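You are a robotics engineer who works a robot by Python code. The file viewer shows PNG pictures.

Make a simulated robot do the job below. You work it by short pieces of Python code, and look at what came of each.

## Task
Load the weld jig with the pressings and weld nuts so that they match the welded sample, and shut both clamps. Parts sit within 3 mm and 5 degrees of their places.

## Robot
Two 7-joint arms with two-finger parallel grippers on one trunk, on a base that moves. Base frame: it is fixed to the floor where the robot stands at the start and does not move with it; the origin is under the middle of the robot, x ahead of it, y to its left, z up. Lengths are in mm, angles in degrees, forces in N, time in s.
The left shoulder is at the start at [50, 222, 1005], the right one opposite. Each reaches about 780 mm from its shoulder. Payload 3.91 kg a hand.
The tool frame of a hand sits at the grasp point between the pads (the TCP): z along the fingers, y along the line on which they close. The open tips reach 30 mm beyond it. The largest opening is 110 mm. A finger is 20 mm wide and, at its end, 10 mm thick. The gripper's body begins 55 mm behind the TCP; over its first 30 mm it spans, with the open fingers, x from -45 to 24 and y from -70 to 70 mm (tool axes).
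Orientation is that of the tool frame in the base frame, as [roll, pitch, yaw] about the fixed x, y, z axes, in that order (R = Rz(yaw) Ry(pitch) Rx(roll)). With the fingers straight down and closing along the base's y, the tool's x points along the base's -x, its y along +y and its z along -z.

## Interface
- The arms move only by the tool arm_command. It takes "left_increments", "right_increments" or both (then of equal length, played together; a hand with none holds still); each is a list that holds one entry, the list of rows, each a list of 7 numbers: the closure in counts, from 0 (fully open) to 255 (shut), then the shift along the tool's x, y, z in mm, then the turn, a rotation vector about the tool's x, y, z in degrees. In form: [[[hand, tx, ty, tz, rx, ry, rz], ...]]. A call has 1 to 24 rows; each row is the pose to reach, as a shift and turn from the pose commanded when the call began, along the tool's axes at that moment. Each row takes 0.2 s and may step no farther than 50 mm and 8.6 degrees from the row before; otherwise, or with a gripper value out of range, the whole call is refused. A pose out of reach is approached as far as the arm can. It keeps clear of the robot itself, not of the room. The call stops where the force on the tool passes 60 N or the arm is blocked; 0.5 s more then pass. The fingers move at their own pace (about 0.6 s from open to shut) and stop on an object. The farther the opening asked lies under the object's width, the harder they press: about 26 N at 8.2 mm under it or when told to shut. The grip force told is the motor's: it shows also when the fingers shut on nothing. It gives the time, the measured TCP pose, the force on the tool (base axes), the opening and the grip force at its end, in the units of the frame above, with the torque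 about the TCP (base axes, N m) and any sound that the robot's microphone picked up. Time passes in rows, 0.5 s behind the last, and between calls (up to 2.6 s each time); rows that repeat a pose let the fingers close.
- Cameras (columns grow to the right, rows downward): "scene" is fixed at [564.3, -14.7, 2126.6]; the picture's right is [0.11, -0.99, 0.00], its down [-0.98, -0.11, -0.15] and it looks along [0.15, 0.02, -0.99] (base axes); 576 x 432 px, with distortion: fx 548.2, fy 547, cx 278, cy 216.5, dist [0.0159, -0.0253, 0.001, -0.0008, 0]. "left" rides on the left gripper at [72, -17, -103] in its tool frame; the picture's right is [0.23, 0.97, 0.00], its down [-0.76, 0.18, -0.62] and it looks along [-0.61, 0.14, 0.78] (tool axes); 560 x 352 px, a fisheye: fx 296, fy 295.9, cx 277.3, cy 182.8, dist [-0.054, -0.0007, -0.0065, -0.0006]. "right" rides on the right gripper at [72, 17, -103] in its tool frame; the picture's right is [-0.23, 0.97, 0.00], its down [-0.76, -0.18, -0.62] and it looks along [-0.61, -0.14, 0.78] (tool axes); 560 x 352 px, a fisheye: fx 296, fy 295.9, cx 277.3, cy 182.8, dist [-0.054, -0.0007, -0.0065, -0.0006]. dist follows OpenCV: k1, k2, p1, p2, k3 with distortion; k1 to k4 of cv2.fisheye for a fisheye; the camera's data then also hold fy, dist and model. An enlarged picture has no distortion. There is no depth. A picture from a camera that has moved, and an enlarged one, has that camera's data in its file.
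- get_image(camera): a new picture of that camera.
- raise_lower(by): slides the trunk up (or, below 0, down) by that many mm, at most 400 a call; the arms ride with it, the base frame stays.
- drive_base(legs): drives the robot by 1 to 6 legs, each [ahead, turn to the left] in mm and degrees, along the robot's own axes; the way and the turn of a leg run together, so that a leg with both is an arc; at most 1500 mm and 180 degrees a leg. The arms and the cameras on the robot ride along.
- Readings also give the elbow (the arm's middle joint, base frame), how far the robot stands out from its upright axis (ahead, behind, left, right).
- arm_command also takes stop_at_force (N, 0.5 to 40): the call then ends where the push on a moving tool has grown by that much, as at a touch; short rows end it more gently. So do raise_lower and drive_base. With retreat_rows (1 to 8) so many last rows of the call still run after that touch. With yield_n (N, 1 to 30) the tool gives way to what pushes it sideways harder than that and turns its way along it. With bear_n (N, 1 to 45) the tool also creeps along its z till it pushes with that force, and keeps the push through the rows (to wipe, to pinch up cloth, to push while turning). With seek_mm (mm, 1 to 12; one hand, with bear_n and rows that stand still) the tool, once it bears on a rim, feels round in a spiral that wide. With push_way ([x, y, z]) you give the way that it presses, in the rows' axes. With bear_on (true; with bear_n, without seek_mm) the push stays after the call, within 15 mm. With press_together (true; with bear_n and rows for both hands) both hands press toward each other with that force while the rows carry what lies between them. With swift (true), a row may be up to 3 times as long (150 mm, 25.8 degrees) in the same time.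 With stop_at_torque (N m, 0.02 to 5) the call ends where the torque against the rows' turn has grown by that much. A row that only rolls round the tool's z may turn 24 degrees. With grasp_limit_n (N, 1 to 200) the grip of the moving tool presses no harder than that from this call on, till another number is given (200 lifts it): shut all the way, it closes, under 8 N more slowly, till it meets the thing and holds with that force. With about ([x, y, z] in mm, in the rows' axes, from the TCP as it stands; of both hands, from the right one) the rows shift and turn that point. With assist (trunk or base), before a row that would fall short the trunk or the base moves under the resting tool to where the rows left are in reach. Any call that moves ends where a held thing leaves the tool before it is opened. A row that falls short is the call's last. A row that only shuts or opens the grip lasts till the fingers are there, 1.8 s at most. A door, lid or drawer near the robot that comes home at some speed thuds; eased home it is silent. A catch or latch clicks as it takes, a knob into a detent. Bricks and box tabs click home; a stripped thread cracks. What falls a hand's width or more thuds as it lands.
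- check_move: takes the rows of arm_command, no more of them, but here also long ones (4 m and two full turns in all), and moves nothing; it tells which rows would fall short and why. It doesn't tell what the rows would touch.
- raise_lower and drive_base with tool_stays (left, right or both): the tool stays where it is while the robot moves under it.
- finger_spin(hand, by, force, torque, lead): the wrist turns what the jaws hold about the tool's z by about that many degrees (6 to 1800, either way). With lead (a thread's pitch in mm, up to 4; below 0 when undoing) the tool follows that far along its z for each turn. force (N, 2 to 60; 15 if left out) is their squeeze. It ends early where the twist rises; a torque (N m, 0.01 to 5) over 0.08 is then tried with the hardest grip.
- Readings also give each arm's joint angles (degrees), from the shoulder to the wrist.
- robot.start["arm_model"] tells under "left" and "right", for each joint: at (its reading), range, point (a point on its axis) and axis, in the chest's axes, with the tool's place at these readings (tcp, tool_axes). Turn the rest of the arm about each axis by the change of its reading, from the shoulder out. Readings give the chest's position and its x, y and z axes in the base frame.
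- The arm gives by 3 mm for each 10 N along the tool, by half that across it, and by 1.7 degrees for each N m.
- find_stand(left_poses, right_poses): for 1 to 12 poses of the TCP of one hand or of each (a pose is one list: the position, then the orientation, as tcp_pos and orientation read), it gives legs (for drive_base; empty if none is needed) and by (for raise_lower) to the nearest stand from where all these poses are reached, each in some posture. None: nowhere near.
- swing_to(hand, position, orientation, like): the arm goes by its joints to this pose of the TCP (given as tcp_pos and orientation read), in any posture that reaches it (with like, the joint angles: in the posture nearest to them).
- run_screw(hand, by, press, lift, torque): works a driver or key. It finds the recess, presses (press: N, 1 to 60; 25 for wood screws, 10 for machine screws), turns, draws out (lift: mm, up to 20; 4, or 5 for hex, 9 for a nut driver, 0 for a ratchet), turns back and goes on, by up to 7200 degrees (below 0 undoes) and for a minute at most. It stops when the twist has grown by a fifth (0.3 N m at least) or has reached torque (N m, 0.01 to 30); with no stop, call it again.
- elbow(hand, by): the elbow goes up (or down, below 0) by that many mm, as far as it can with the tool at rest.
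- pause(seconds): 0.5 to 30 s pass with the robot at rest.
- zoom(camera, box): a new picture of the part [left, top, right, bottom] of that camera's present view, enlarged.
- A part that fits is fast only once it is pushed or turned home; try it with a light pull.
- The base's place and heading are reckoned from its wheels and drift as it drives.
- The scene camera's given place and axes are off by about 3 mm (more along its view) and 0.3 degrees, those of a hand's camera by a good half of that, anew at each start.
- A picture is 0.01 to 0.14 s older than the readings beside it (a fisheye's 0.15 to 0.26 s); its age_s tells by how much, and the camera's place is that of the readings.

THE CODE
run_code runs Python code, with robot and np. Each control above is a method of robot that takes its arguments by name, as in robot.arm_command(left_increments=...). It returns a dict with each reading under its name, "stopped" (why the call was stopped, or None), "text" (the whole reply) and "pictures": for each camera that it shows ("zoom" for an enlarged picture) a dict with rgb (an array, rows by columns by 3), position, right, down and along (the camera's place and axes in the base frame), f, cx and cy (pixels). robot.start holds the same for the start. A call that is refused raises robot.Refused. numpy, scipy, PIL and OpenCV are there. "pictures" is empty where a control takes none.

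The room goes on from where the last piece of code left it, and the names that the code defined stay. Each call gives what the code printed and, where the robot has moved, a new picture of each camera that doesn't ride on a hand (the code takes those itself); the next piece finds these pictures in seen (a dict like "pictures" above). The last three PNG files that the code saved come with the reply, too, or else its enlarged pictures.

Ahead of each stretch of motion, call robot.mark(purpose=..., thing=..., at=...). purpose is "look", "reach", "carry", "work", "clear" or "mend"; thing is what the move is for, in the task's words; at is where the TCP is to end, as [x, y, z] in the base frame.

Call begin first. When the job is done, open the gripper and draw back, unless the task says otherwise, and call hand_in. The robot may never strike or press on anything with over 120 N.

Request:
begin()

```text
The code runs in /workdir/runs/start0.
time: 0.0
left_tcp_pos: [259.3, 102.3, 1220.1]
left_orientation: [-179.8, 0.2, -179.8]
left_force: [0.3, 0.3, -0.2]
left_torque: [0.02, 0.0, -0.03]
left_gripper_width: 109.9
left_grasp_force: 0.1
left_joint angles: [163.3, 23.5, -106.3, 80.5, -25.1, 115.2, -117.4]
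left_elbow: [137.1, 322.1, 1275.1]
right_tcp_pos: [242.6, -136.5, 1180.6]
right_orientation: [-180.0, 0.0, -179.9]
right_force: [0.2, 0.5, 1.4]
right_torque: [0.0, 0.0, 0.04]
right_gripper_width: 110.1
right_grasp_force: 0.1
right_joint angles: [153.7, 35.2, -92.1, 95.7, -30.7, 115.2, -106.1]
right_elbow: [163.9, -377.4, 1234.8]
trunk travel left (down, up): [-247.0, 236.0]
robot x, y, heading: [-0.3, -1.3, 0.1]
stands out: [306.0, 293.0, 393.0, 439.0]
chest position: [0.1, -1.5, 1004.5]
chest axes: [[1.0, 0.0, 0.0], [0.0, 1.0, 0.0], [0.0, 0.0, 1.0]]
at 0 s; pictures: scene
```

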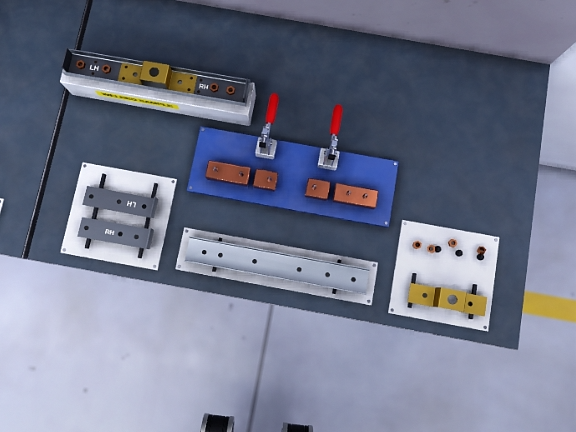

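```python
from PIL import Image
import json
print(robot.start.keys())
print(robot.start['arm_model'])
def save(p,name):
    Image.fromarray(p['rgb']).save(name)
def zm(cam,box,name):
    r=robot.zoom(camera=cam,box=box)
    p=r['pictures']['zoom']
    save(p,name)
    return p
z1=zm('scene',[50,30,270,140],'z1.png')
print({k:v for k,v in z1.items() if k!='rgb'}, z1['rgb'].shape)
z2=zm('scene',[180,80,410,240],'z2.png')
z3=zm('scene',[380,210,510,340],'z3.png')
```

```text
dict_keys(['stopped', 'text', 'time', 'left_tcp_pos', 'left_orientation', 'left_force', 'left_torque', 'left_gripper_width', 'left_grasp_force', 'left_joint angles', 'left_elbow', 'right_tcp_pos', 'right_orientation', 'right_force', 'right_torque', 'right_gripper_width', 'right_grasp_force', 'right_joint angles', 'right_elbow', 'trunk travel left (down, up)', 'robot x, y, heading', 'stands out', 'chest position', 'chest axes', 'pictures', 'arm_model'])
{'left': {'at': [163.29, 23.49, -106.27, 80.5, -25.08, 115.16, -117.35], 'range': [[-66.0, 170.0], [-23.0, 147.0], [-147.0, 147.0], [2.0, 144.0], [-164.0, 164.0], [-115.0, 115.0], [-172.0, 172.0]], 'point': [[50.0, 157.8, 0.0], [50.0, 222.2, 0.0], [73.5, 257.8, 78.4], [136.1, 323.2, 267.1], [178.4, 260.1, 322.9], [260.1, 102.9, 406.5], [260.1, 102.8, 351.5]], 'axis': [[0.0, -1.0, 0.0], [-0.9577, 0.0, 0.2876], [-0.2638, -0.3986, -0.8784], [0.8872, 0.257, -0.3831], [-0.4168, 0.8025, -0.4269], [0.8874, 0.461, 0.0003], [-0.0011, 0.0016, 1.0]], 'slides': [False, False, False, False, False, False, False], 'tcp': [260.3, 102.6, 216.5], 'tool_axes': [[-1.0, -0.0018, -0.0011], [-0.0018, 1.0, -0.0016], [0.0011, -0.0016, -1.0]]}, 'right': {'at': [153.72, 35.22, -92.08, 95.67, -30.65, 115.16, -106.08], 'range': [[-66.0, 170.0], [-23.0, 147.0], [-147.0, 147.0], [2.0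, 144.0], [-164.0, 164.0], [-115.0, 115.0], [-172.0, 172.0]], 'point': [[50.0, -157.8, 0.0], [50.0, -222.2, 0.0], [82.3, -273.7, 65.4], [163.4, -377.5, 228.0], [194.2, -307.3, 282.8], [243.3, -137.0, 366.2], [243.3, -137.0, 311.2]], 'axis': [[0.0, -1.0, 0.0], [0.8967, 0.0, -0.4427], [0.3616, -0.5767, 0.7325], [-0.8868, 0.0296, 0.4611], [0.2505, 0.8694, 0.4259], [-0.9609, 0.2769, -0.0001], [0.0003, 0.0007, -1.0]], 'slides': [False, False, False, False, False, False, False], 'tcp': [243.3, -136.9, 176.2], 'tool_axes': [[-1.0, -0.0001, -0.0003], [-0.0001, 1.0, 0.0007], [0.0003, 0.0007, -1.0]]}}
{'position': array([ 564.3,  -14.7, 2126.6]), 'right': array([ 0.1116, -0.9937,  0.    ]), 'down': array([-0.9829, -0.1104, -0.147 ]), 'along': array([ 0.1461,  0.0164, -0.9891]), 'f': 1438.8, 'cx': 596.7, 'cy': 563.3, 'age_s': 0.089} (435, 576, 3)
at 0 s; pictures: z1.png, z2.png, z3.png
```

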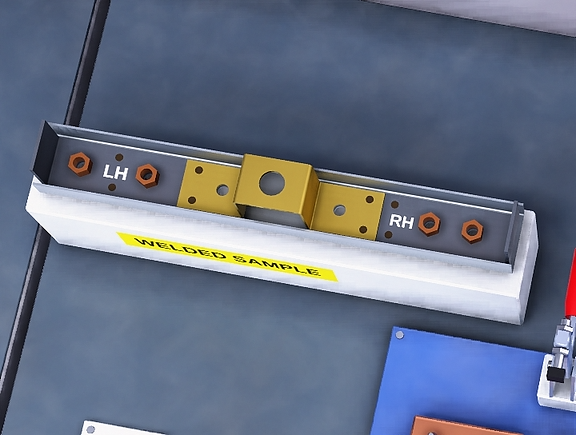

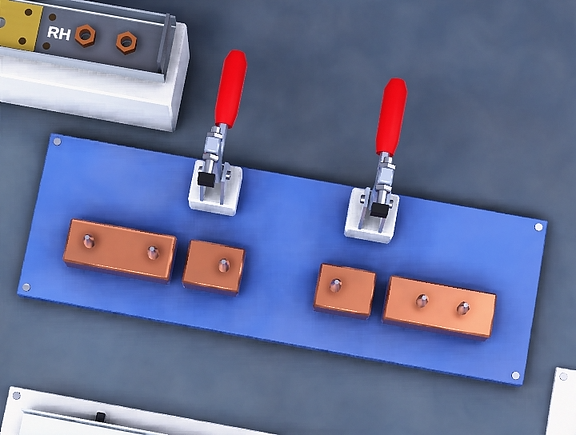

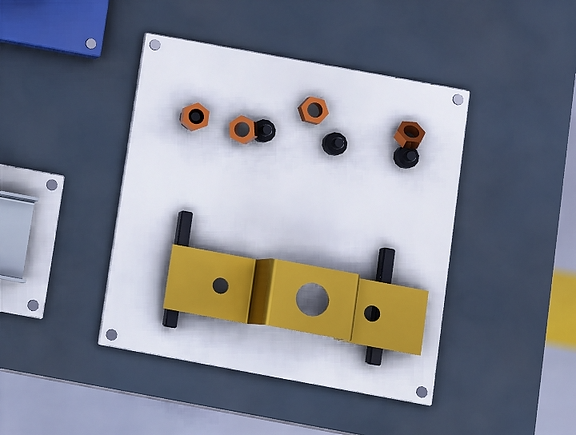

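```python
z4=zm('scene',[50,150,190,280],'z4.png')
z5=zm('scene',[170,215,390,315],'z5.png')
z6=zm('scene',[405,220,495,280],'z6.png')
```

```text
at 0 s; pictures: z4.png, z5.png, z6.png
```

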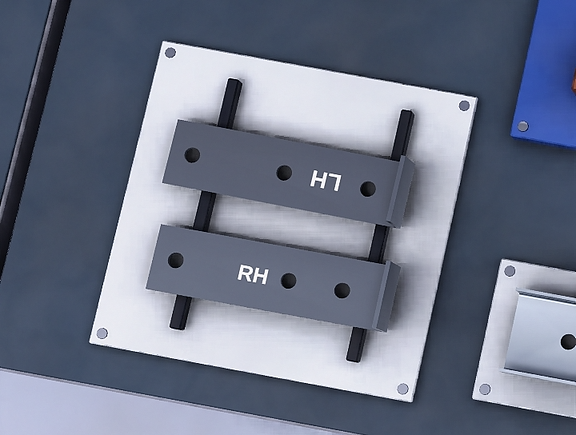

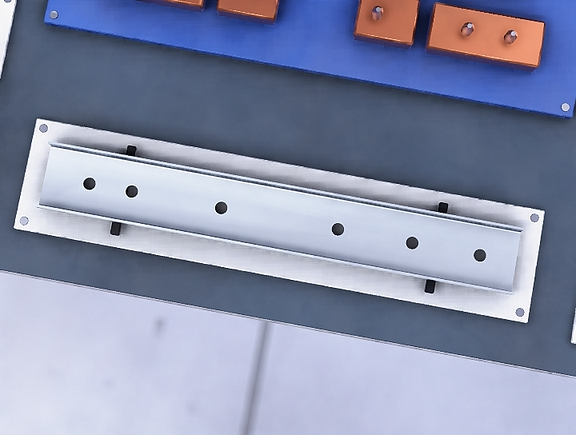

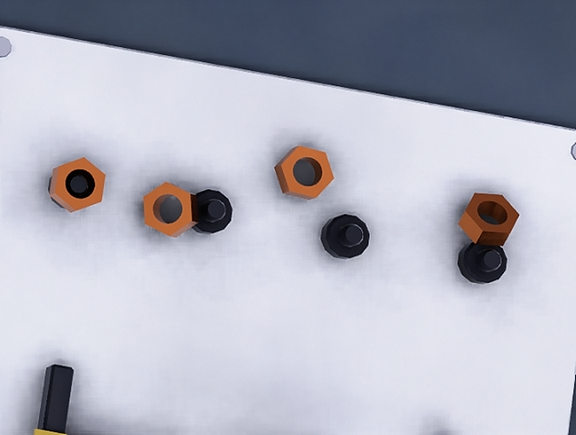

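```python
s1=zm('scene',[55,35,145,103],'z1.png')
s2=zm('scene',[110,45,205,116],'z2.png')
s3=zm('scene',[175,60,265,128],'z3.png')
```

```text
at 0 s; pictures: z1.png, z2.png, z3.png
```

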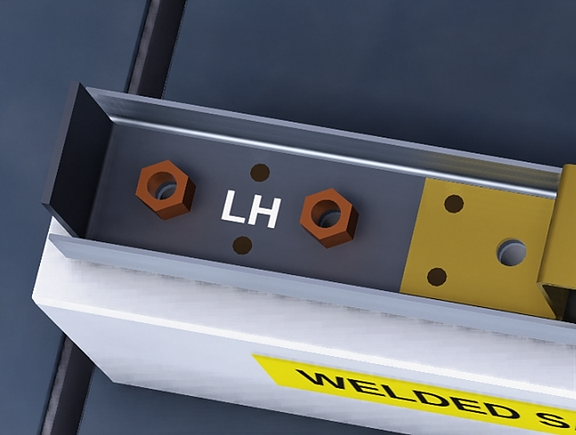

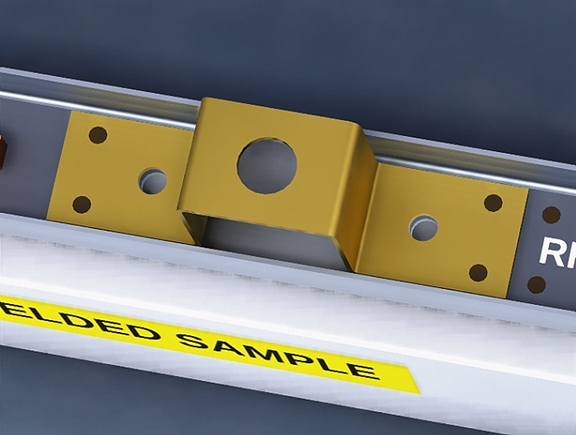

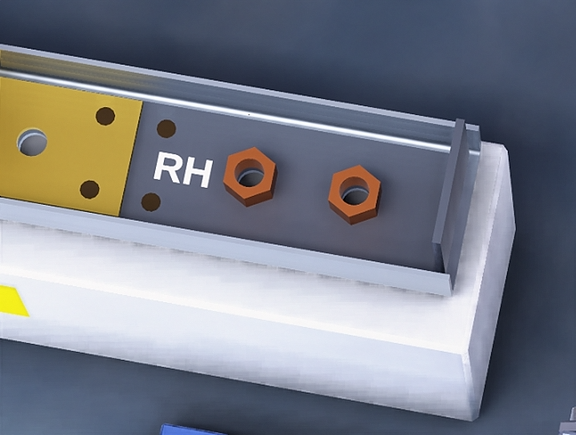

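```python
j1=zm('scene',[195,135,291,207],'z1.png')
j2=zm('scene',[295,150,391,222],'z2.png')
j3=zm('scene',[245,85,360,175],'z3.png')
```

```text
at 0 s; pictures: z1.png, z2.png, z3.png
```

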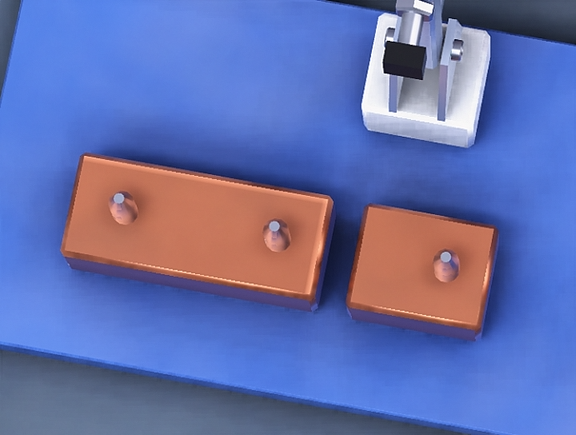

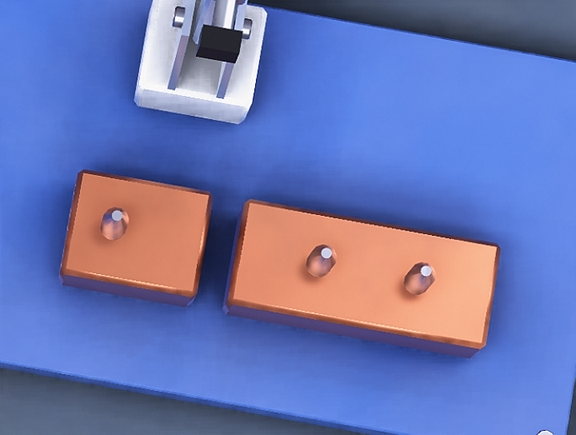

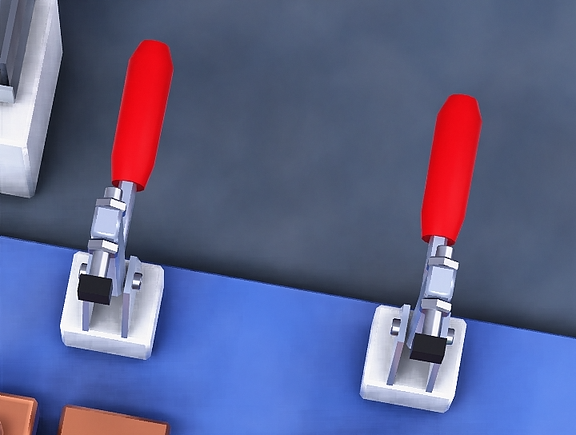

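```python
L0=robot.get_image(camera='left')['pictures']['left']
R0=robot.get_image(camera='right')['pictures']['right']
S0=robot.get_image(camera='scene')['pictures']['scene']
save(L0,'l.png');save(R0,'r.png')
for p in (L0,R0,S0): print({k:v for k,v in p.items() if k!='rgb'})
```

```text
{'position': array([ 188.3,   86.8, 1323.1]), 'right': array([-0.2279,  0.9736, -0.0021]), 'down': array([0.7605, 0.1793, 0.6242]), 'along': array([ 0.6081,  0.1406, -0.7813]), 'f': 296.0, 'cx': 277.3, 'cy': 182.8, 'fy': 295.9, 'dist': array([-0.054 , -0.0007, -0.0065, -0.0006]), 'model': 'fisheye', 'age_s': 0.23}
{'position': array([ 172.3, -121. , 1284.2]), 'right': array([2.268e-01, 9.740e-01, 9.000e-04]), 'down': array([ 0.7611, -0.1777,  0.6238]), 'along': array([ 0.6077, -0.1409, -0.7815]), 'f': 296.0, 'cx': 277.3, 'cy': 182.8, 'fy': 295.9, 'dist': array([-0.054 , -0.0007, -0.0065, -0.0006]), 'model': 'fisheye', 'age_s': 0.216}
{'position': array([ 564.3,  -14.7, 2126.6]), 'right': array([ 0.1116, -0.9937,  0.    ]), 'down': array([-0.9829, -0.1104, -0.147 ]), 'along': array([ 0.1461,  0.0164, -0.9891]), 'f': 548.2, 'cx': 278.0, 'cy': 216.5, 'fy': 547.0, 'dist': array([ 0.0159, -0.0253,  0.001 , -0.0008,  0.    ]), 'model': 'radial', 'age_s': 0.089}
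at 0 s; pictures: l.png, r.png
```

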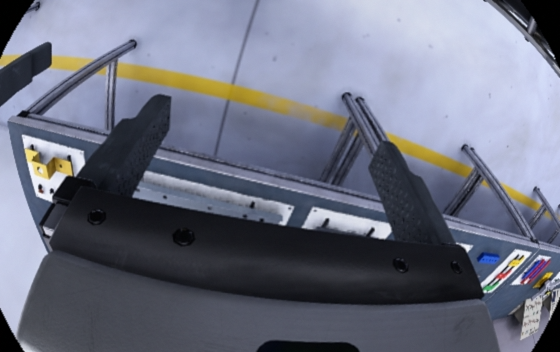

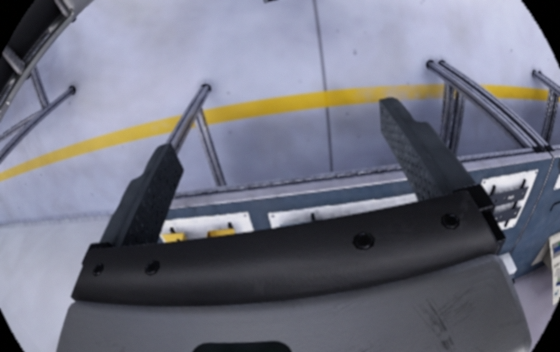

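```python
import cv2
from scipy.spatial.transform import Rotation as Rot
def ray(p,u,v):
    if 'model' in p:
        K=np.array([[p['f'],0,p['cx']],[0,p['fy'],p['cy']],[0,0,1.]])
        pt=np.array([[[u,v]]],float)
        if p['model']=='fisheye': x,y=cv2.fisheye.undistortPoints(pt,K,np.array(p['dist']))[0,0]
        else: x,y=cv2.undistortPoints(pt,K,np.array(p['dist']))[0,0]
    else:
        x=(u-p['cx'])/p['f'];y=(v-p['cy'])/p.get('fy',p['f'])
    d=x*np.array(p['right'])+y*np.array(p['down'])+np.array(p['along'])
    return np.array(p['position'],float),d/np.linalg.norm(d)
def onz(p,u,v,z):
    o,d=ray(p,u,v); return o+d*(z-o[2])/d[2]
def proj(p,P):
    P=np.atleast_2d(np.array(P,float))-p['position']
    c=np.stack([P@p['right'],P@p['down'],P@p['along']],1)
    if 'model' in p:
        K=np.array([[p['f'],0,p['cx']],[0,p['fy'],p['cy']],[0,0,1.]])
        if p['model']=='fisheye': return cv2.fisheye.projectPoints(c[None],np.zeros(3),np.zeros(3),K,np.array(p['dist']))[0][0]
        return cv2.projectPoints(c,np.zeros(3),np.zeros(3),K,np.array(p['dist']))[0][:,0]
    return np.stack([c[:,0]/c[:,2]*p['f']+p['cx'],c[:,1]/c[:,2]*p.get('fy',p['f'])+p['cy']],1)
def tri(obs):
    A=np.zeros((3,3));b=np.zeros(3);rs=[ray(*o) for o in obs]
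    for o,d in rs:
        M=np.eye(3)-np.outer(d,d);A+=M;b+=M@o
    X=np.linalg.solve(A,b)
    return X,[round(float(np.linalg.norm(np.cross(X-o,d))),2) for o,d in rs]
np.set_printoptions(precision=2,suppress=True,linewidth=150)
a1=zm('left',[10,120,110,220],'z1.png')
a2=zm('right',[460,150,560,250],'z2.png')
a3=zm('right',[150,180,330,260],'z3.png')
for p in (a1,a2,a3): print({k:v for k,v in p.items() if k!='rgb'},p['rgb'].shape)
```

```text
{'position': array([ 188.3,   86.8, 1323.1]), 'right': array([-0.23,  0.97, -0.  ]), 'down': array([0.76, 0.18, 0.62]), 'along': array([ 0.61,  0.14, -0.78]), 'f': 680.8, 'cx': 1002.0, 'cy': 329.6, 'age_s': 0.23} (560, 560, 3)
{'position': array([ 172.3, -121. , 1284.2]), 'right': array([0.23, 0.97, 0.  ]), 'down': array([ 0.76, -0.18,  0.62]), 'along': array([ 0.61, -0.14, -0.78]), 'f': 564.9, 'cx': -413.8, 'cy': 218.3, 'age_s': 0.216} (560, 560, 3)
{'position': array([ 172.3, -121. , 1284.2]), 'right': array([0.23, 0.97, 0.  ]), 'down': array([ 0.76, -0.18,  0.62]), 'along': array([ 0.61, -0.14, -0.78]), 'f': 843.9, 'cx': 403.4, 'cy': 161.7, 'age_s': 0.216} (560, 560, 3)
at 0 s; pictures: z1.png, z2.png, z3.png
```

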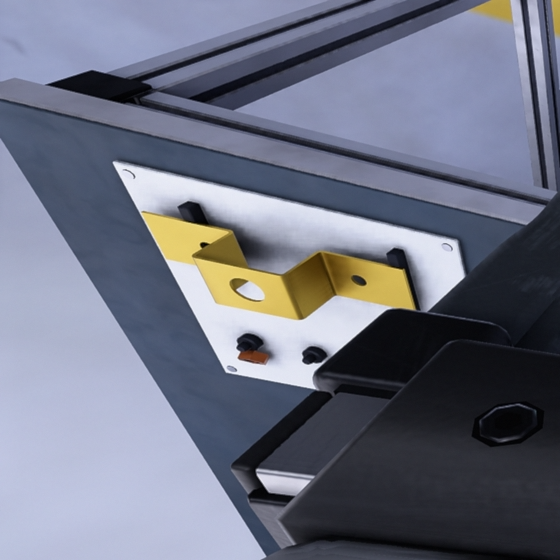

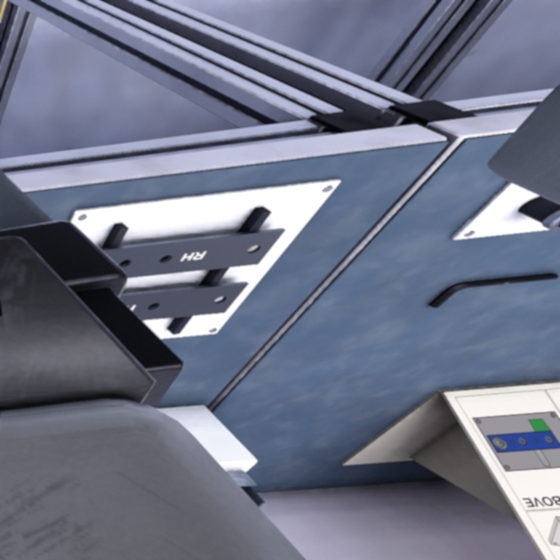

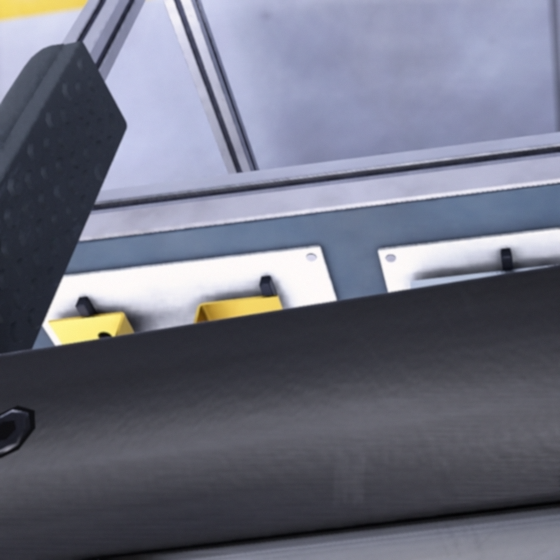

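```python
print('tray R front right',tri([(z3,421.5,392),(a1,128.5,174)]))
print('tray R front left',tri([(z3,111.5,335),(a1,447.5,247)]), tri([(z3,111.5,335),(a3,311,257)]),tri([(a1,447.5,247),(a3,311,257)]))
print('tray R back right',tri([(z3,457.5,99.5),(a1,232,369)]))
print('hat top hole',tri([(z3,312.5,299),(a1,247,289.5)]))
print('hat left hole',tri([(z3,220.5,285.5),(a1,358.5,280.5)]))
print('tray L front left',tri([(z4,102,333),(a2,328,188.5)]))
print('tray L front right',tri([(z4,403,388.5),(a2,82,217)]))
print('tray L back left',tri([(z4,170,52.5),(a2,213,330.5)]))
print('RH holes',tri([(z4,175.5,260),(a2,253,249)]),tri([(z4,288.5,281),(a2,166,259)]),tri([(z4,342,290.5),(a2,125.5,263.5)]))
print('LH holes',tri([(z4,192,155),(a2,220,299)]),tri([(z4,284,172.5),(a2,154,306)]))
print('tray M front right',tri([(z5,519.5,312),(a3,391,258)]))
```

```text
tray R front right (array([ 551.39, -487.1 ,  862.96]), [0.26, 0.26])
tray R front left (array([ 565.9 , -275.67,  862.84]), [0.32, 0.32]) (array([ 565.76, -276.59,  865.8 ]), [1.79, 1.79]) (array([ 571.39, -280.78,  857.98]), [1.31, 1.31])
tray R back right (array([ 752.69, -501.33,  862.63]), [0.9, 0.9])
hat top hole (array([ 603.7 , -395.87,  908.08]), [0.51, 0.51])
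hat left hole (array([ 606.86, -344.01,  874.48]), [0.55, 0.55])
tray L front left (array([622.99, 484.74, 858.64]), [5.09, 5.09])
tray L front right (array([607.5 , 271.53, 859.55]), [4.84, 4.84])
tray L back left (array([824.43, 469.58, 859.45]), [5.22, 5.22])
RH holes (array([677.83, 437.57, 870.94]), [5.31, 5.31]) (array([671.57, 357.47, 872.49]), [5.0, 5.0]) (array([668.92, 319.93, 872.8 ]), [4.79, 4.79])
LH holes (array([751.55, 438.44, 870.56]), [4.95, 4.95]) (array([745.99, 372.56, 871.85]), [4.72, 4.72])
tray M front right (array([ 580.05, -222.25,  865.02]), [2.25, 2.25])
at 0 s; pictures: none, as the robot has not moved
```

```python
def lst(name,p,pts,z):
    P=np.array([onz(p,u,v,z) for u,v in pts]);print(name);print(P)
    print(' d',np.linalg.norm(np.diff(P,axis=0),axis=1),'ang',np.degrees(np.arctan2(P[0,0]-P[-1,0],P[0,1]-P[-1,1])))
    return P
ch=lst('channel holes',z5,[(89.5,183.5),(131.5,191.5),(221,207.5),(338,229),(412.5,243),(480,255.5)],873)
lst('channel corners',z5,[(49,143),(523,228),(513,293),(39,206)],890)
lst('LH',z4,[(192,155),(284,172.5),(367.5,188.5)],873)
lst('LH corners',z4,[(175.5,119.5),(162,182),(387,224),(399,160)],873)
lst('RH',z4,[(175.5,260),(288.5,281),(342,290.5)],873)
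lst('hat',z3,[(220.5,285.5),(372,313.5)],874)
lst('hat corners',z3,[(171,243),(163,308),(421,355),(429,291)],874)
lst('hat top',z3,[(274,259),(268,324),(352,339),(358,274)],908)
for z in (890,900,910,920):
    P=np.array([onz(j1,u,v,z) for u,v in [(118.5,198.5),(274.5,227),(446,257.5)]]+[onz(j2,u,v,z) for u,v in [(117,215.5),(326,253),(426,271)]])
    print(z,P,np.linalg.norm(np.diff(P,axis=0),axis=1))
lst('nuts',z6,[(80,183.5),(167,208),(307,172),(492,213)],872)
lst('nut3 corners',z6,[(302,146),(328,153),(334,178),(312,198),(286,190),(281,165)],872)
lst('pegs',z6,[(80,183.5),(216,210),(351,234),(490,258)],878)
lst('jig plate',z2,[(57.5,141.5),(539,227),(516,375),(25.5,287)],868)
```

```text
channel holes
[[ 648.8   164.53  873.  ]
 [ 645.96  127.16  873.  ]
 [ 640.82   47.84  873.  ]
 [ 633.63  -55.51  873.  ]
 [ 628.79 -121.12  873.  ]
 [ 624.59 -180.38  873.  ]]
 d [ 37.48  79.49 103.61  65.78  59.41] ang 4.015258336480169
channel corners
[[ 678.55  201.56  890.  ]
 [ 651.26 -212.66  890.  ]
 [ 595.26 -209.    890.  ]
 [ 623.59  202.73  890.  ]]
 d [415.12  56.12 412.71] ang 91.22136601972417
LH
[[748.35 441.73 873.  ]
 [743.28 376.27 873.  ]
 [738.6  317.01 873.  ]]
 d [65.66 59.45] ang 4.470576032140469
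LH corners
[[771.93 457.22 873.  ]
 [727.22 459.34 873.  ]
 [715.48 299.95 873.  ]
 [760.92 298.21 873.  ]]
 d [ 44.77 159.83  45.47] ang 3.9629606269589224
RH
[[674.38 441.17 873.  ]
 [668.67 361.53 873.  ]
 [666.27 323.96 873.  ]]
 d [79.85 37.64] ang 3.957117800092831
hat
[[ 607.21 -343.68  874.  ]
 [ 599.95 -446.65  874.  ]]
 d [103.22] ang 4.032540667151959
hat corners
[[ 631.96 -308.23  874.  ]
 [ 587.87 -306.19  874.  ]
 [ 576.07 -481.07  874.  ]
 [ 619.27 -484.04  874.  ]]
 d [ 44.14 175.28  43.3 ] ang 4.128288483847199
hat top
[[ 627.25 -368.56  908.  ]
 [ 584.57 -367.53  908.  ]
 [ 581.03 -422.9   908.  ]
 [ 623.64 -424.21  908.  ]]
 d [42.69 55.48 42.63] ang 3.7131725984127346
890 [[ 843.93  163.67  890.  ]
 [ 839.49  102.61  890.  ]
 [ 834.94   35.7   890.  ]
 [ 827.82  -69.63  890.  ]
 [ 822.19 -150.57  890.  ]
 [ 819.49 -189.2   890.  ]] [ 61.22  67.06 105.58  81.13  38.73]
900 [[ 841.67  162.22  900.  ]
 [ 837.26  101.66  900.  ]
 [ 832.75   35.3   900.  ]
 [ 825.69  -69.19  900.  ]
 [ 820.11 -149.47  900.  ]
 [ 817.42 -187.79  900.  ]] [ 60.72  66.52 104.72  80.48  38.41]
910 [[ 839.41  160.78  910.  ]
 [ 835.04  100.71  910.  ]
 [ 830.56   34.89  910.  ]
 [ 823.56  -68.75  910.  ]
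 [ 818.02 -148.38  910.  ]
 [ 815.36 -186.38  910.  ]] [ 60.23  65.97 103.87  79.82  38.1 ]
920 [[ 837.15  159.34  920.  ]
 [ 832.81   99.76  920.  ]
 [ 828.38   34.48  920.  ]
 [ 821.43  -68.3   920.  ]
 [ 815.94 -147.28  920.  ]
 [ 813.3  -184.97  920.  ]] [ 59.73  65.43 103.02  79.17  37.79]
nuts
[[ 720.33 -319.28  872.  ]
 [ 715.02 -350.88  872.  ]
 [ 733.54 -399.84  872.  ]
 [ 726.21 -466.59  872.  ]]
 d [32.04 52.34 67.15] ang -2.287831710893652
nut3 corners
[[ 742.69 -397.45  872.  ]
 [ 741.21 -406.88  872.  ]
 [ 732.46 -409.59  872.  ]
 [ 724.4  -402.22  872.  ]
 [ 726.23 -392.78  872.  ]
 [ 735.01 -390.41  872.  ]]
 d [ 9.55  9.16 10.92  9.62  9.1 ] ang 132.49733632023572
pegs
[[ 719.58 -317.82  878.  ]
 [ 715.54 -366.67  878.  ]
 [ 712.35 -414.99  878.  ]
 [ 709.33 -464.64  878.  ]]
 d [49.01 48.43 49.74] ang 3.993570233582052
jig plate
[[ 938.12  206.47  868.  ]
 [ 906.13 -254.17  868.  ]
 [ 763.76 -244.31  868.  ]
 [ 795.32  217.65  868.  ]]
 d [461.74 142.71 463.04] ang 94.4778199845807
at 0 s; pictures: none, as the robot has not moved
```

```python
b1=zm('scene',[75,180,171,256],'z1.png')
b2=zm('scene',[400,262,496,334],'z2.png')
b3=zm('right',[130,0,430,190],'z3.png')
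print([onz(S0,u,v,857) for u,v in [(30,258),(270,304),(517,349)]])
print(onz(z5,0,271,857),onz(z5,576,377,857))
print([onz(R0,u,v,0) for u,v in [(207,88),(432,65),(270,1)]])
print([onz(L0,u,v,0) for u,v in [(134,44),(347,97)]])
```

```text
[array([591.78, 564.21, 857.  ]), array([548.49,   1.88, 857.  ]), array([ 511.44, -563.31,  857.  ])]
[564.89 234.76 857.  ] [ 530.25 -274.9   857.  ]
[array([ 546.63, -543.04,    0.  ]), array([626.97, 547.96,   0.  ]), array([ 222.42, -162.83,    0.  ])]
[array([ 541.86, -543.35,    0.  ]), array([620.51, 532.91,   0.  ])]
at 0 s; pictures: z1.png, z2.png, z3.png
```

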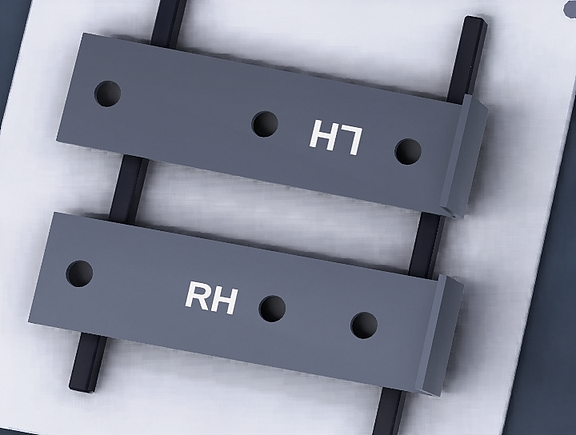

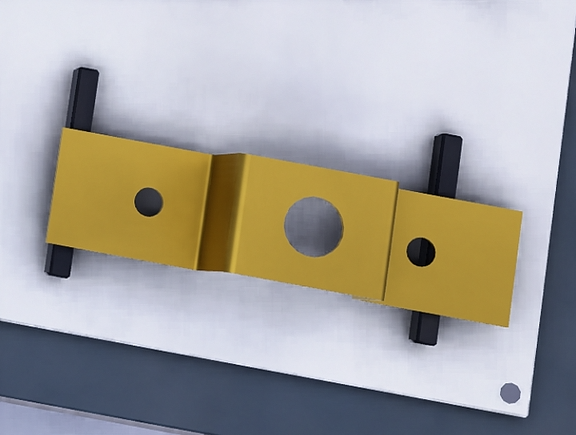

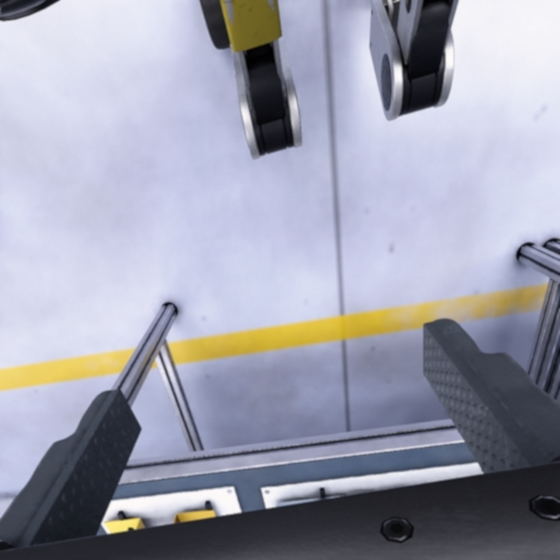

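```python
c1=zm('scene',[170,360,350,432],'z1.png')
c2=zm('left',[100,0,460,60],'z2.png')
c3=zm('right',[100,0,460,60],'z3.png')
print(tri([(S0,297,425),(b3,277,151)]),tri([(S0,218,415),(b3,420,111)]))
```

```text
(array([ 205.8 , -116.47,  445.91]), [5.34, 5.34]) (array([206.69, 119.94, 433.03]), [4.01, 4.01])
at 0 s; pictures: z1.png, z2.png, z3.png
```

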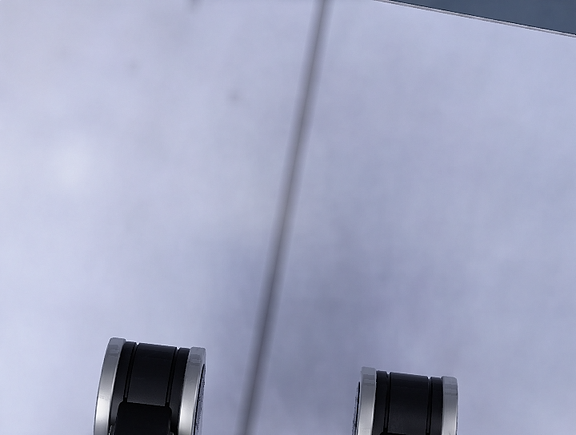

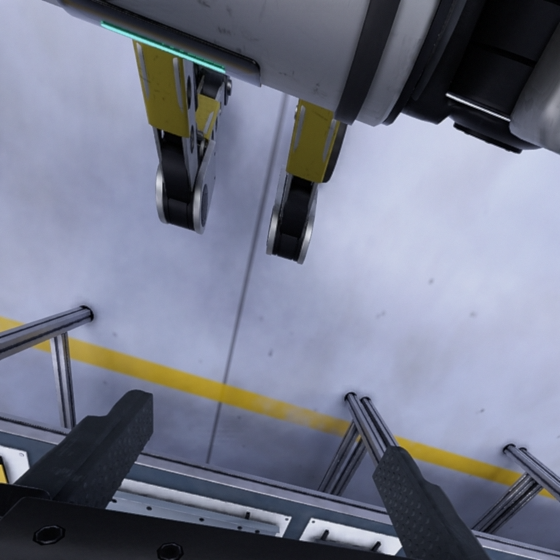

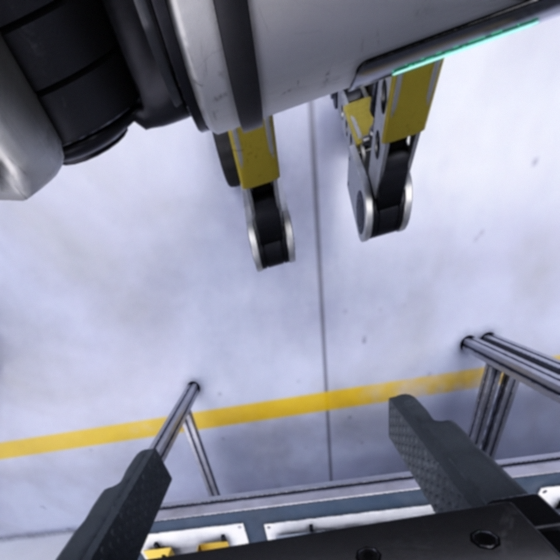

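```python
print(tri([(c2,100,23),(c3,394,73)]),tri([(c2,224,70),(c3,538,22)]))
from scipy.optimize import least_squares
AM=robot.start['arm_model']
def rotv(a,t):
    a=np.array(a,float);a/=np.linalg.norm(a);K=np.array([[0,-a[2],a[1]],[a[2],0,-a[0]],[-a[1],a[0],0]])
    t=np.radians(t);return np.eye(3)+np.sin(t)*K+(1-np.cos(t))*K@K
def fk(h,q):
    m=AM[h];R=np.eye(3);t=np.zeros(3);pts=[]
    for i in range(7):
        p=np.array(m['point'][i]);pts.append(R@p+t)
        Ri=rotv(m['axis'][i],q[i]-m['at'][i])
        t=t+R@(p-Ri@p);R=R@Ri
    return R@np.array(m['tcp'])+t,R@np.array(m['tool_axes']).T,pts
def Rdown(phi):
    c,s=np.cos(np.radians(phi)),np.sin(np.radians(phi))
    return np.array([[c,s,0],[s,-c,0],[0,0,-1.]])
for h in ('left','right'):
    p,R,pts=fk(h,np.zeros(7));print(h,p,R,np.array(pts))
    # axes at zero
    m=AM[h];Rr=np.eye(3)
    for i in range(7):
        print(i,Rr@np.array(m['axis'][i]));Rr=Rr@rotv(m['axis'][i],-m['at'][i])
print(robot.find_stand(right_poses=[[637,-4,910,180,0,86],[826,-17,930,180,0,-94],[664,295,910,180,0,176],[812,-214,930,180,0,176],[604,-395,920,180,0,176],[726,-467,895,180,0,86],[838,160,930,180,0,86]],left_poses=[[737,296,910,180,0,176],[840,181,930,180,0,-4]]))
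```

```text
(array([ 112.8 ,  -38.1 , 1004.35]), [1.7, 1.7]) (array([ 112.76,   35.98, 1003.09]), [1.68, 1.68])
left [  50.02  222.26 -775.57] [[-1.  0. -0.]
 [ 0.  1.  0.]
 [ 0.  0. -1.]] [[  50.    157.8     0.  ]
 [  50.    222.2     0.  ]
 [  50.03  222.23  -89.25]
 [  70.06  222.16 -297.59]
 [  49.96  222.23 -389.67]
 [  49.97  222.17 -585.57]
 [  49.98  222.24 -640.57]]
0 [ 0. -1.  0.]
1 [ 1.  0. -0.]
2 [0. 0. 1.]
3 [-0. -1.  0.]
4 [0. 0. 1.]
5 [-0. -1. -0.]
6 [ 0. -0.  1.]
right [  50.15 -222.18 -775.56] [[-1.  0.  0.]
 [ 0.  1.  0.]
 [-0.  0. -1.]] [[  50.   -157.8     0.  ]
 [  50.   -222.2     0.  ]
 [  50.   -222.21  -89.29]
 [  70.03 -222.19 -297.59]
 [  50.05 -222.22 -389.68]
 [  50.1  -222.18 -585.56]
 [  50.16 -222.19 -640.56]]
0 [ 0. -1.  0.]
1 [-1.  0. -0.]
2 [ 0. -0. -1.]
3 [-0. -1. -0.]
4 [ 0.  0. -1.]
5 [-0. -1. -0.]
6 [ 0.  0. -1.]
{'stopped': None, 'text': 'legs: [[0.0, 21.8], [403.9, 0.0], [0.0, -21.8]]\nby: 100.0', 'legs': [[0.0, 21.8], [403.9, 0.0], [0.0, -21.8]], 'by': 100.0, 'pictures': {}}
at 0 s; pictures: scene
```

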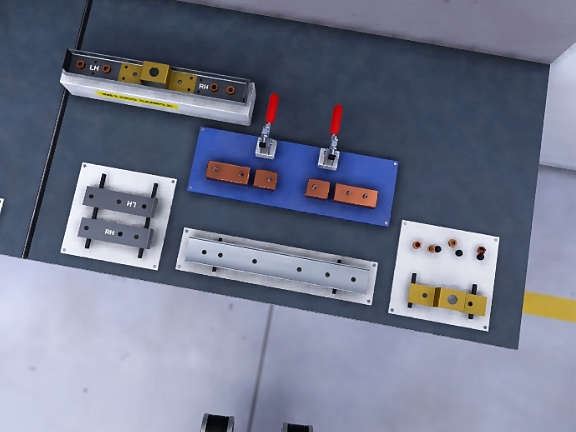

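```python
def Rx(t): return rotv([1,0,0],t)
def Ry(t): return rotv([0,1,0],t)
def Rz(t): return rotv([0,0,1],t)
RANGE=np.array(AM['left']['range']);T0=np.diag([-1.,1,-1])
def wrap(a): return (np.asarray(a)+180)%360-180
def ik_all(h,P,R,stand,psis=np.arange(-180,180,4)):
    X,Y,H,Z=stand;C=Rz(H)
    P=C.T@(np.array(P,float)-[X,Y,Z]);R=C.T@R
    W=P-190*R[:,2];M=R@T0
    if h=='right':
        F=np.diag([1.,-1,1]);W=F@W;M=F@M@F
    w=W-[50,222.2,0];d=np.linalg.norm(w)
    a=np.hypot(20,297.6);b=np.hypot(20,288)
    c=(d*d-a*a-b*b)/(2*a*b)
    if abs(c)>1: return None
    q4=np.degrees(np.arccos(c)+np.arctan2(20,297.6)+np.arctan2(20,288))
    e=np.array([20,0,-297.6]);R4=Ry(-q4);w0=e+R4@[-20,0,-288]
    a1=w0/d;a2=e-a1*(e@a1);a2/=np.linalg.norm(a2);A=np.stack([a1,a2,np.cross(a1,a2)],1)
    b1=w/d;dn=np.array([0,0,-1.]);dn=dn-b1*(dn@b1);dn/=np.linalg.norm(dn);sd=np.cross(b1,dn)
    ps=np.radians(psis);b2=np.cos(ps)[:,None]*dn+np.sin(ps)[:,None]*sd
    B=np.stack([np.tile(b1,(len(ps),1)),b2,np.cross(b1,b2)],2)
    S=B@A.T
    E=Rot.from_matrix(S).as_euler('YXZ',degrees=True)
    Wm=np.transpose(S@R4,(0,2,1))@M
    G=Rot.from_matrix(Wm).as_euler('ZYZ',degrees=True)
    el=S@e+[50,222.2,0]
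    if h=='right': el=el*[1,-1,1]
    el=el@C.T+[X,Y,Z]
    out=[]
    for br in (0,1):
        q=np.zeros((len(ps),7));q[:,0]=-E[:,0];q[:,1]=E[:,1];q[:,2]=E[:,2];q[:,3]=q4
        if br==0: q[:,4]=wrap(G[:,0]+180);q[:,5]=G[:,1];q[:,6]=wrap(G[:,2]+180)
        else: q[:,4]=G[:,0];q[:,5]=-G[:,1];q[:,6]=G[:,2]
        mg=np.minimum(q-RANGE[:,0],RANGE[:,1]-q);mg[:,3]=min(q4-15,144-q4)
        out.append((q,mg.min(1),el))
    return out
def best(h,P,R,stand,br=0):
    o=ik_all(h,P,R,stand)
    if o is None: return -99,None,None
    q,m,el=o[br];i=m.argmax();return m[i],q[i],el[i]
o=ik_all('right',[242.6,-136.5,1180.6],Rdown(180),(0,0,0,1004.5));i=np.abs(o[0][0][:,0]-153.7).argmin();print(o[0][0][np.argsort(np.abs(o[0][0]-AM['right']['at']).sum(1))[0]])
poses=[('chpick','right',[637,-4,905],86),('chplace','right',[826,-17,930],-94),('RHpick','right',[664,295,915],176),('RHplace','right',[812,-214,935],176),
('hatpick','right',[604,-395,920],176),('hatplace','right',[826,-17,940],176),('nut4','right',[726,-467,895],86),('pin1','right',[838,160,930],116),
('LHpick','left',[737,296,915],-184),('LHplace','left',[840,181,935],-4)]
res=[]
import time;t=time.time()
for X in (330,350,370,390):
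  for Y in (0,30,60,90,120):
    for H in (0,5,10,15,20,25):
      for Z in (1050,1100,1150,1200,1235):
        ms=[best(h,P,Rdown(ph),(X,Y,H,Z))[0] for n,h,P,ph in poses]
        res.append((min(ms),X,Y,H,Z,np.round(ms)))
res.sort(key=lambda r:-r[0])
for r in res[:25]: print(r)
print(time.time()-t)
```

```text
[ 153.07   35.21  -91.09   95.77  -30.82  115.44 -105.38]
(np.float64(11.801243808467206), 330, 120, 10, 1235, array([12., 23., 17., 29., 36., 42., 52., 37., 41., 22.]))
(np.float64(11.316760961136808), 330, 120, 5, 1200, array([12., 22., 11., 28., 34., 39., 46., 30., 40., 32.]))
(np.float64(11.043822031115473), 350, 120, 5, 1235, array([12., 22., 11., 30., 34., 42., 52., 31., 38., 34.]))
(np.float64(11.035888441470144), 330, 120, 5, 1235, array([16., 24., 11., 28., 33., 42., 50., 29., 41., 31.]))
(np.float64(10.797625768958907), 330, 90, 10, 1235, array([14., 20., 11., 34., 31., 42., 40., 31., 41., 27.]))
(np.float64(10.784603629813347), 330, 90, 10, 1200, array([11., 19., 11., 34., 28., 39., 33., 32., 41., 28.]))
(np.float64(10.77409605908422), 330, 0, 25, 1235, array([13., 11., 11., 32., 14., 42., 22., 37., 21., 11.]))
(np.float64(10.679583546346354), 330, 30, 20, 1235, array([13., 14., 11., 37., 19., 42., 24., 36., 29., 18.]))
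(np.float64(10.675336259499494), 330, 60, 15, 1235, array([13., 17., 11., 40., 24., 42., 30., 34., 37., 23.]))
(np.float64(10.669492218363837), 350, 90, 10, 1235, array([11., 18., 11., 36., 28., 42., 34., 33., 41., 31.]))
(np.float64(10.42632332687839), 330, 90, 15, 1235, array([10., 19., 17., 35., 30., 42., 30., 39., 40., 18.]))
(np.float64(10.308780836159315), 350, 60, 15, 1235, array([10., 14., 10., 37., 22., 42., 27., 35., 39., 27.]))
(np.float64(10.301273059753015), 350, 30, 20, 1235, array([10., 11., 10., 32., 17., 41., 23., 37., 32., 23.]))
(np.float64(9.92715796622781), 330, 60, 15, 1200, array([10., 15., 11., 39., 22., 39., 26., 34., 37., 24.]))
(np.float64(9.641036882407008), 330, 60, 20, 1235, array([10., 16., 17., 38., 24., 42., 25., 41., 33., 14.]))
(np.float64(9.635620994644086), 330, 30, 20, 1200, array([10., 11., 11., 34., 16., 39., 20., 36., 29., 19.]))
(np.float64(9.002335264568472), 330, 120, 5, 1150, array([ 9., 22., 11., 28., 33., 37., 37., 31., 37., 32.]))
(np.float64(8.836919570519285), 350, 0, 25, 1235, array([11.,  9., 10., 28., 12., 39., 20., 38., 24., 18.]))
(np.float64(8.646165912663179), 370, 120, 5, 1235, array([ 9., 19., 11., 32., 33., 41., 49., 33., 33., 36.]))
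(np.float64(8.583600879634645), 330, 120, 5, 1050, array([ 9., 26., 11., 25., 32., 31., 21., 29., 34., 30.]))
(np.float64(8.536148474167305), 350, 120, 5, 1200, array([ 9., 20., 11., 30., 32., 39., 47., 32., 35., 34.]))
(np.float64(8.4228727966821), 330, 0, 25, 1200, array([10.,  8., 12., 30., 11., 39., 21., 38., 21., 13.]))
(np.float64(8.35538173407744), 350, 120, 10, 1235, array([ 8., 20., 17., 31., 34., 42., 36., 38., 41., 26.]))
(np.float64(8.267718922845546), 330, 120, 10, 1200, array([ 8., 21., 17., 29., 34., 39., 35., 37., 41., 23.]))
(np.float64(8.112098291567747), 330, 120, 15, 1235, array([ 8., 21., 23., 29., 36., 42., 33., 42., 41., 13.]))
1.9720280170440674
at 0 s; pictures: none, as the robot has not moved
```

```python
for st in [(344,54,18,1200),(335,90,10,1200),(330,110,10,1200),(330,110,10,1150)]:
    print(st)
    for n,h,P,ph in poses+[('lift','right',[660,-4,1060],60),('mid','right',[730,-4,1090],-4),('over','right',[800,-14,1060],-80),('LHmid','left',[760,260,1050],-94),('LHmid2','left',[760,260,1050],86),('RHmid','right',[720,50,1020],176),('RHpick2','right',[664,295,915],-4),('RHpick2hi','right',[664,295,1000],-4),('RHplace2','right',[812,-214,935],-4),('LHpick2','left',[737,296,915],-4),('LHplace2','left',[840,181,935],176)]:
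        m,q,e=best(h,P,Rdown(ph),st);print('  ',n,round(m),None if q is None else np.round(q),None if q is None else np.round(e))
```

```text
(344, 54, 18, 1200)
   chpick 6 [  36.   44.  -61.  138. -125.  107.   11.] [ 654. -283. 1022.]
   chplace 12 [  51.   43.  -53.  103. -116.  103.  160.] [ 695. -268. 1065.]
   RHpick 14 [  75.   -9.  -91.   74. -105.   87.  -74.] [ 705.   10. 1124.]
   RHplace 34 [  72.   83.  -86.  110.  -97.   79. -130.] [ 603. -404. 1184.]
   hatpick 19 [150.  40. 111. 125.  63.  17.  66.] [ 632. -304. 1383.]
   hatplace 39 [  92.   49. -106.  104.  -92.   76. -103.] [ 726. -278. 1201.]
   nut4 21 [ -45.   56.   52.   92. -113.   92.  -93.] [ 442. -415. 1082.]
   pin1 38 [  88.   15. -103.   75.  -88.   76.  -39.] [ 756. -109. 1187.]
   LHpick 36 [  91.   29. -109.   95.  -91.   71. -136.] [ 540.  485. 1199.]
   LHplace 23 [ 80.  -0. -89.  58. -99.  86.  36.] [ 608.  351. 1149.]
   lift 6 [ 78.  47. -65. 138. -83. 107.  48.] [ 726. -272. 1164.]
   mid 21 [110.  51. -96. 123. -74.  91.  94.] [ 709. -292. 1267.]
   over 20 [ 127.   45. -127.  111.  -68.   73.  152.] [ 697. -273. 1326.]
   LHmid 37 [ 111.   21. -110.   91.  -71.   78.  -48.] [ 550.  451. 1293.]
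   LHmid2 37 [ 111.   21. -110.   91.  -71.   78.  132.] [ 550.  451. 1293.]
   RHmid 23 [ 93.  41. -92. 121. -87.  89. -78.] [ 742. -238. 1214.]
   RHpick2 14 [  75.   -9.  -91.   74. -105.   87.  106.] [ 705.   10. 1124.]
   RHpick2hi 14 [ 88.  -9. -89.  77. -92.  90. 108.] [ 716.   11. 1189.]
   RHplace2 34 [ 72.  83. -86. 110. -97.  79.  50.] [ 603. -404. 1184.]
   LHpick2 41 [  88.   30. -105.   95.  -93.   74.   44.] [ 537.  488. 1185.]
   LHplace2 23 [  80.   -0.  -89.   58.  -99.   86. -144.] [ 608.  351. 1149.]
(335, 90, 10, 1200)
   chpick 10 [  42.   45.  -65.  134. -122.  104.    2.] [ 611. -286. 1038.]
   chplace 18 [  63.   40.  -67.   95. -110.   96.  154.] [ 667. -257. 1097.]
   RHpick 11 [  72.  -12.  -89.   75. -108.   90.  -79.] [ 678.    7. 1113.]
   RHplace 35 [  91.   72. -106.  100.  -92.   76. -137.] [ 582. -373. 1197.]
   hatpick 27 [119.  23. 120. 117.  80.  43.  66.] [ 681. -211. 1318.]
   hatplace 39 [  91.   42. -104.   96.  -91.   76. -112.] [ 686. -260. 1199.]
   nut4 32 [ -32.   73.   29.   80. -104.   83.  -94.] [ 446. -408. 1124.]
   pin1 33 [ 83.  10. -96.  68. -94.  81. -47.] [ 718.  -99. 1164.]
   LHpick 41 [  88.   35. -106.  101.  -95.   74. -127.] [ 568.  516. 1187.]
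   LHplace 29 [ 82.   6. -92.  64. -96.  84.  44.] [ 634.  381. 1157.]
   lift 11 [ 84.  47. -71. 133. -83. 103.  36.] [ 671. -284. 1182.]
   mid 26 [ 113.   46. -101.  118.  -73.   88.   83.] [ 658. -284. 1282.]
   over 27 [ 119.   41. -118.  103.  -70.   77.  145.] [ 663. -262. 1307.]
   LHmid 35 [ 112.   27. -112.   96.  -71.   77.  -40.] [ 578.  477. 1297.]
   LHmid2 32 [ 112.   27. -112.   96.  -71.   77.  140.] [ 578.  477. 1297.]
   RHmid 28 [ 97.  37. -96. 116. -86.  86. -87.] [ 696. -237. 1230.]
   RHpick2 11 [  72.  -12.  -89.   75. -108.   90.  101.] [ 678.    7. 1113.]
   RHpick2hi 11 [ 88. -12. -90.  78. -92.  90. 104.] [ 692.    8. 1189.]
   RHplace2 39 [  91.   72. -106.  100.  -92.   76.   43.] [ 582. -373. 1197.]
   LHpick2 41 [  88.   35. -106.  101.  -95.   74.   53.] [ 568.  516. 1187.]
   LHplace2 29 [  82.    6.  -92.   64.  -96.   84. -136.] [ 634.  381. 1157.]
(330, 110, 10, 1200)
   chpick 9 [  37.   48.  -59.  135. -122.  104.   -2.] [ 589. -283. 1038.]
   chplace 20 [  65.   44.  -71.   95. -107.   93.  152.] [ 658. -252. 1111.]
   RHpick 15 [  72.   -8.  -89.   80. -108.   90.  -79.] [ 681.    7. 1110.]
   RHplace 31 [  91.   73. -105.   97.  -92.   76. -141.] [ 571. -356. 1197.]
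   hatpick 32 [106.  20. 115. 112.  87.  57.  66.] [ 700. -171. 1265.]
   hatplace 39 [  91.   44. -104.   96.  -91.   76. -115.] [ 674. -253. 1199.]
   nut4 34 [ -30.   76.   24.   74. -100.   81.  -98.] [ 453. -389. 1136.]
   pin1 36 [ 86.  13. -99.  71. -91.  79. -48.] [ 715.  -95. 1175.]
   LHpick 41 [  88.   32. -106.   99.  -94.   74. -126.] [ 575.  521. 1186.]
   LHplace 25 [ 80.   2. -88.  59. -99.  86.  43.] [ 631.  379. 1149.]
   lift 10 [ 83.  52. -70. 134. -83. 103.  32.] [ 652. -285. 1182.]
   mid 26 [ 115.   50. -103.  118.  -73.   88.   80.] [ 642. -279. 1283.]
   over 29 [ 117.   45. -115.  103.  -73.   80.  143.] [ 653. -259. 1292.]
   LHmid 37 [ 111.   23. -110.   94.  -71.   78.  -39.] [ 584.  482. 1295.]
   LHmid2 32 [ 114.   22. -114.   94.  -68.   75.  140.] [ 581.  476. 1308.]
   RHmid 26 [ 98.  41. -97. 118. -86.  86. -90.] [ 682. -235. 1230.]
   RHpick2 15 [  72.   -8.  -89.   80. -108.   90.  101.] [ 681.    7. 1110.]
   RHpick2hi 16 [ 88.  -7. -90.  83. -92.  90. 104.] [ 696.    8. 1189.]
   RHplace2 39 [  91.   73. -105.   97.  -92.   76.   39.] [ 571. -356. 1197.]
   LHpick2 41 [  88.   32. -106.   99.  -94.   74.   54.] [ 575.  521. 1186.]
   LHplace2 25 [  80.    2.  -88.   59.  -99.   86. -137.] [ 631.  379. 1149.]
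(330, 110, 10, 1150)
   chpick 6 [  49.   49.  -61.  138. -110.  106.    4.] [ 616. -283. 1023.]
   chplace 19 [ 111.   40. -125.   97.  -76.   68.  153.] [ 672. -238. 1225.]
   RHpick 16 [ 82.  -7. -90.  82. -98.  90. -76.] [ 693.    8. 1108.]
   RHplace 30 [  98.   74. -104.   99.  -89.   83. -142.] [ 565. -359. 1159.]
   hatpick 30 [138.  26. 115. 114.  52.  36.  84.] [ 621. -215. 1335.]
   hatplace 37 [ 102.   44. -110.   97.  -83.   78. -115.] [ 671. -253. 1190.]
   nut4 27 [ -39.   77.   40.   77. -100.   88.  -97.] [ 447. -393. 1099.]
   pin1 36 [  95.   13. -105.   73.  -81.   79.  -48.] [ 715.  -96. 1173.]
   LHpick 39 [  98.   32. -108.  102.  -86.   75. -126.] [ 573.  522. 1178.]
   LHplace 26 [ 87.   3. -89.  61. -93.  89.  45.] [ 635.  384. 1133.]
   lift 13 [102.  52. -80. 131. -71. 100.  31.] [ 646. -287. 1195.]
   mid 29 [ 135.   45. -118.  114.  -60.   84.   74.] [ 614. -268. 1300.]
   over 30 [ 123.   44. -114.  101.  -68.   85.  141.] [ 644. -256. 1265.]
   LHmid 35 [ 119.   22. -112.   92.  -63.   80.  -42.] [ 571.  475. 1281.]
   LHmid2 34 [ 119.   22. -112.   92.  -63.   80.  138.] [ 571.  475. 1281.]
   RHmid 28 [108.  40. -99. 116. -76.  87. -91.] [ 674. -235. 1222.]
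   RHpick2 16 [ 82.  -7. -90.  82. -98.  90. 104.] [ 693.    8. 1108.]
   RHpick2hi 16 [ 98.  -7. -90.  82. -82.  90. 104.] [ 693.    8. 1189.]
   RHplace2 32 [  98.   74. -104.   99.  -89.   83.   38.] [ 565. -359. 1159.]
   LHpick2 39 [  98.   32. -108.  102.  -86.   75.   54.] [ 573.  522. 1178.]
   LHplace2 26 [  87.    3.  -89.   61.  -93.   89. -135.] [ 635.  384. 1133.]
at 0 s; pictures: none, as the robot has not moved
```

```python
robot.mark(purpose='reach',thing='channel pressing',at=[637,-8,905])
r=robot.raise_lower(by=200)
print(r['text'])
L1=robot.get_image(camera='left')['pictures']['left'];R1=robot.get_image(camera='right')['pictures']['right']
r=robot.drive_base(legs=[[120,24],[214,-14]])
print(r['text'])
L2=robot.get_image(camera='left')['pictures']['left'];R2=robot.get_image(camera='right')['pictures']['right']
save(L2,'l.png');save(R2,'r.png')
```

```text
time: 3.0
left_tcp_pos: [259.8, 102.0, 1421.8]
left_orientation: [-179.8, 0.2, -179.8]
left_force: [-0.7, -0.1, 0.4]
left_torque: [0.01, -0.01, 0.0]
left_gripper_width: 109.9
left_grasp_force: 0.0
left_joint angles: [163.2, 23.6, -106.2, 80.7, -25.2, 115.0, -117.3]
left_elbow: [137.0, 327.4, 1469.8]
right_tcp_pos: [243.4, -136.9, 1379.8]
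right_orientation: [179.9, 0.0, -179.9]
right_force: [0.6, 0.1, 0.0]
right_torque: [-0.02, 0.0, 0.03]
right_gripper_width: 110.1
right_grasp_force: 0.1
right_joint angles: [153.7, 35.3, -92.1, 95.8, -30.7, 115.0, -106.0]
right_elbow: [165.2, -377.2, 1429.0]
trunk travel left (down, up): [-447.0, 36.0]
robot x, y, heading: [-0.3, -1.3, 0.1]
stands out: [306.0, 293.0, 394.0, 439.0]
chest position: [-0.0, 0.3, 1205.0]
chest axes: [[1.0, 0.0, -0.0001], [0.0, 1.0, 0.0], [0.0001, 0.0, 1.0]]
time: 6.4
left_tcp_pos: [553.5, 230.9, 1421.3]
left_orientation: [-179.9, 0.1, -169.9]
left_force: [1.0, 0.5, -0.4]
left_torque: [0.03, -0.03, 0.04]
left_gripper_width: 109.9
left_grasp_force: 0.2
left_joint angles: [163.2, 23.6, -106.1, 80.6, -25.2, 115.2, -117.2]
left_elbow: [394.3, 425.8, 1472.8]
right_tcp_pos: [579.0, -8.0, 1379.4]
right_orientation: [180.0, -0.1, -170.0]
right_force: [0.2, -0.1, -0.5]
right_torque: [0.02, -0.02, 0.03]
right_gripper_width: 110.1
right_grasp_force: 0.2
right_joint angles: [153.7, 35.3, -92.0, 95.7, -30.7, 115.2, -106.0]
right_elbow: [542.4, -258.5, 1431.8]
trunk travel left (down, up): [-447.0, 36.0]
robot x, y, heading: [317.5, 83.8, 9.8]
stands out: [305.0, 293.0, 393.0, 439.0]
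chest position: [314.0, 84.6, 1204.7]
chest axes: [[0.9848, 0.1734, 0.0004], [-0.1734, 0.9848, 0.0], [-0.0004, -0.0001, 1.0]]
at 6 s; pictures: scene, l.png, r.png
```

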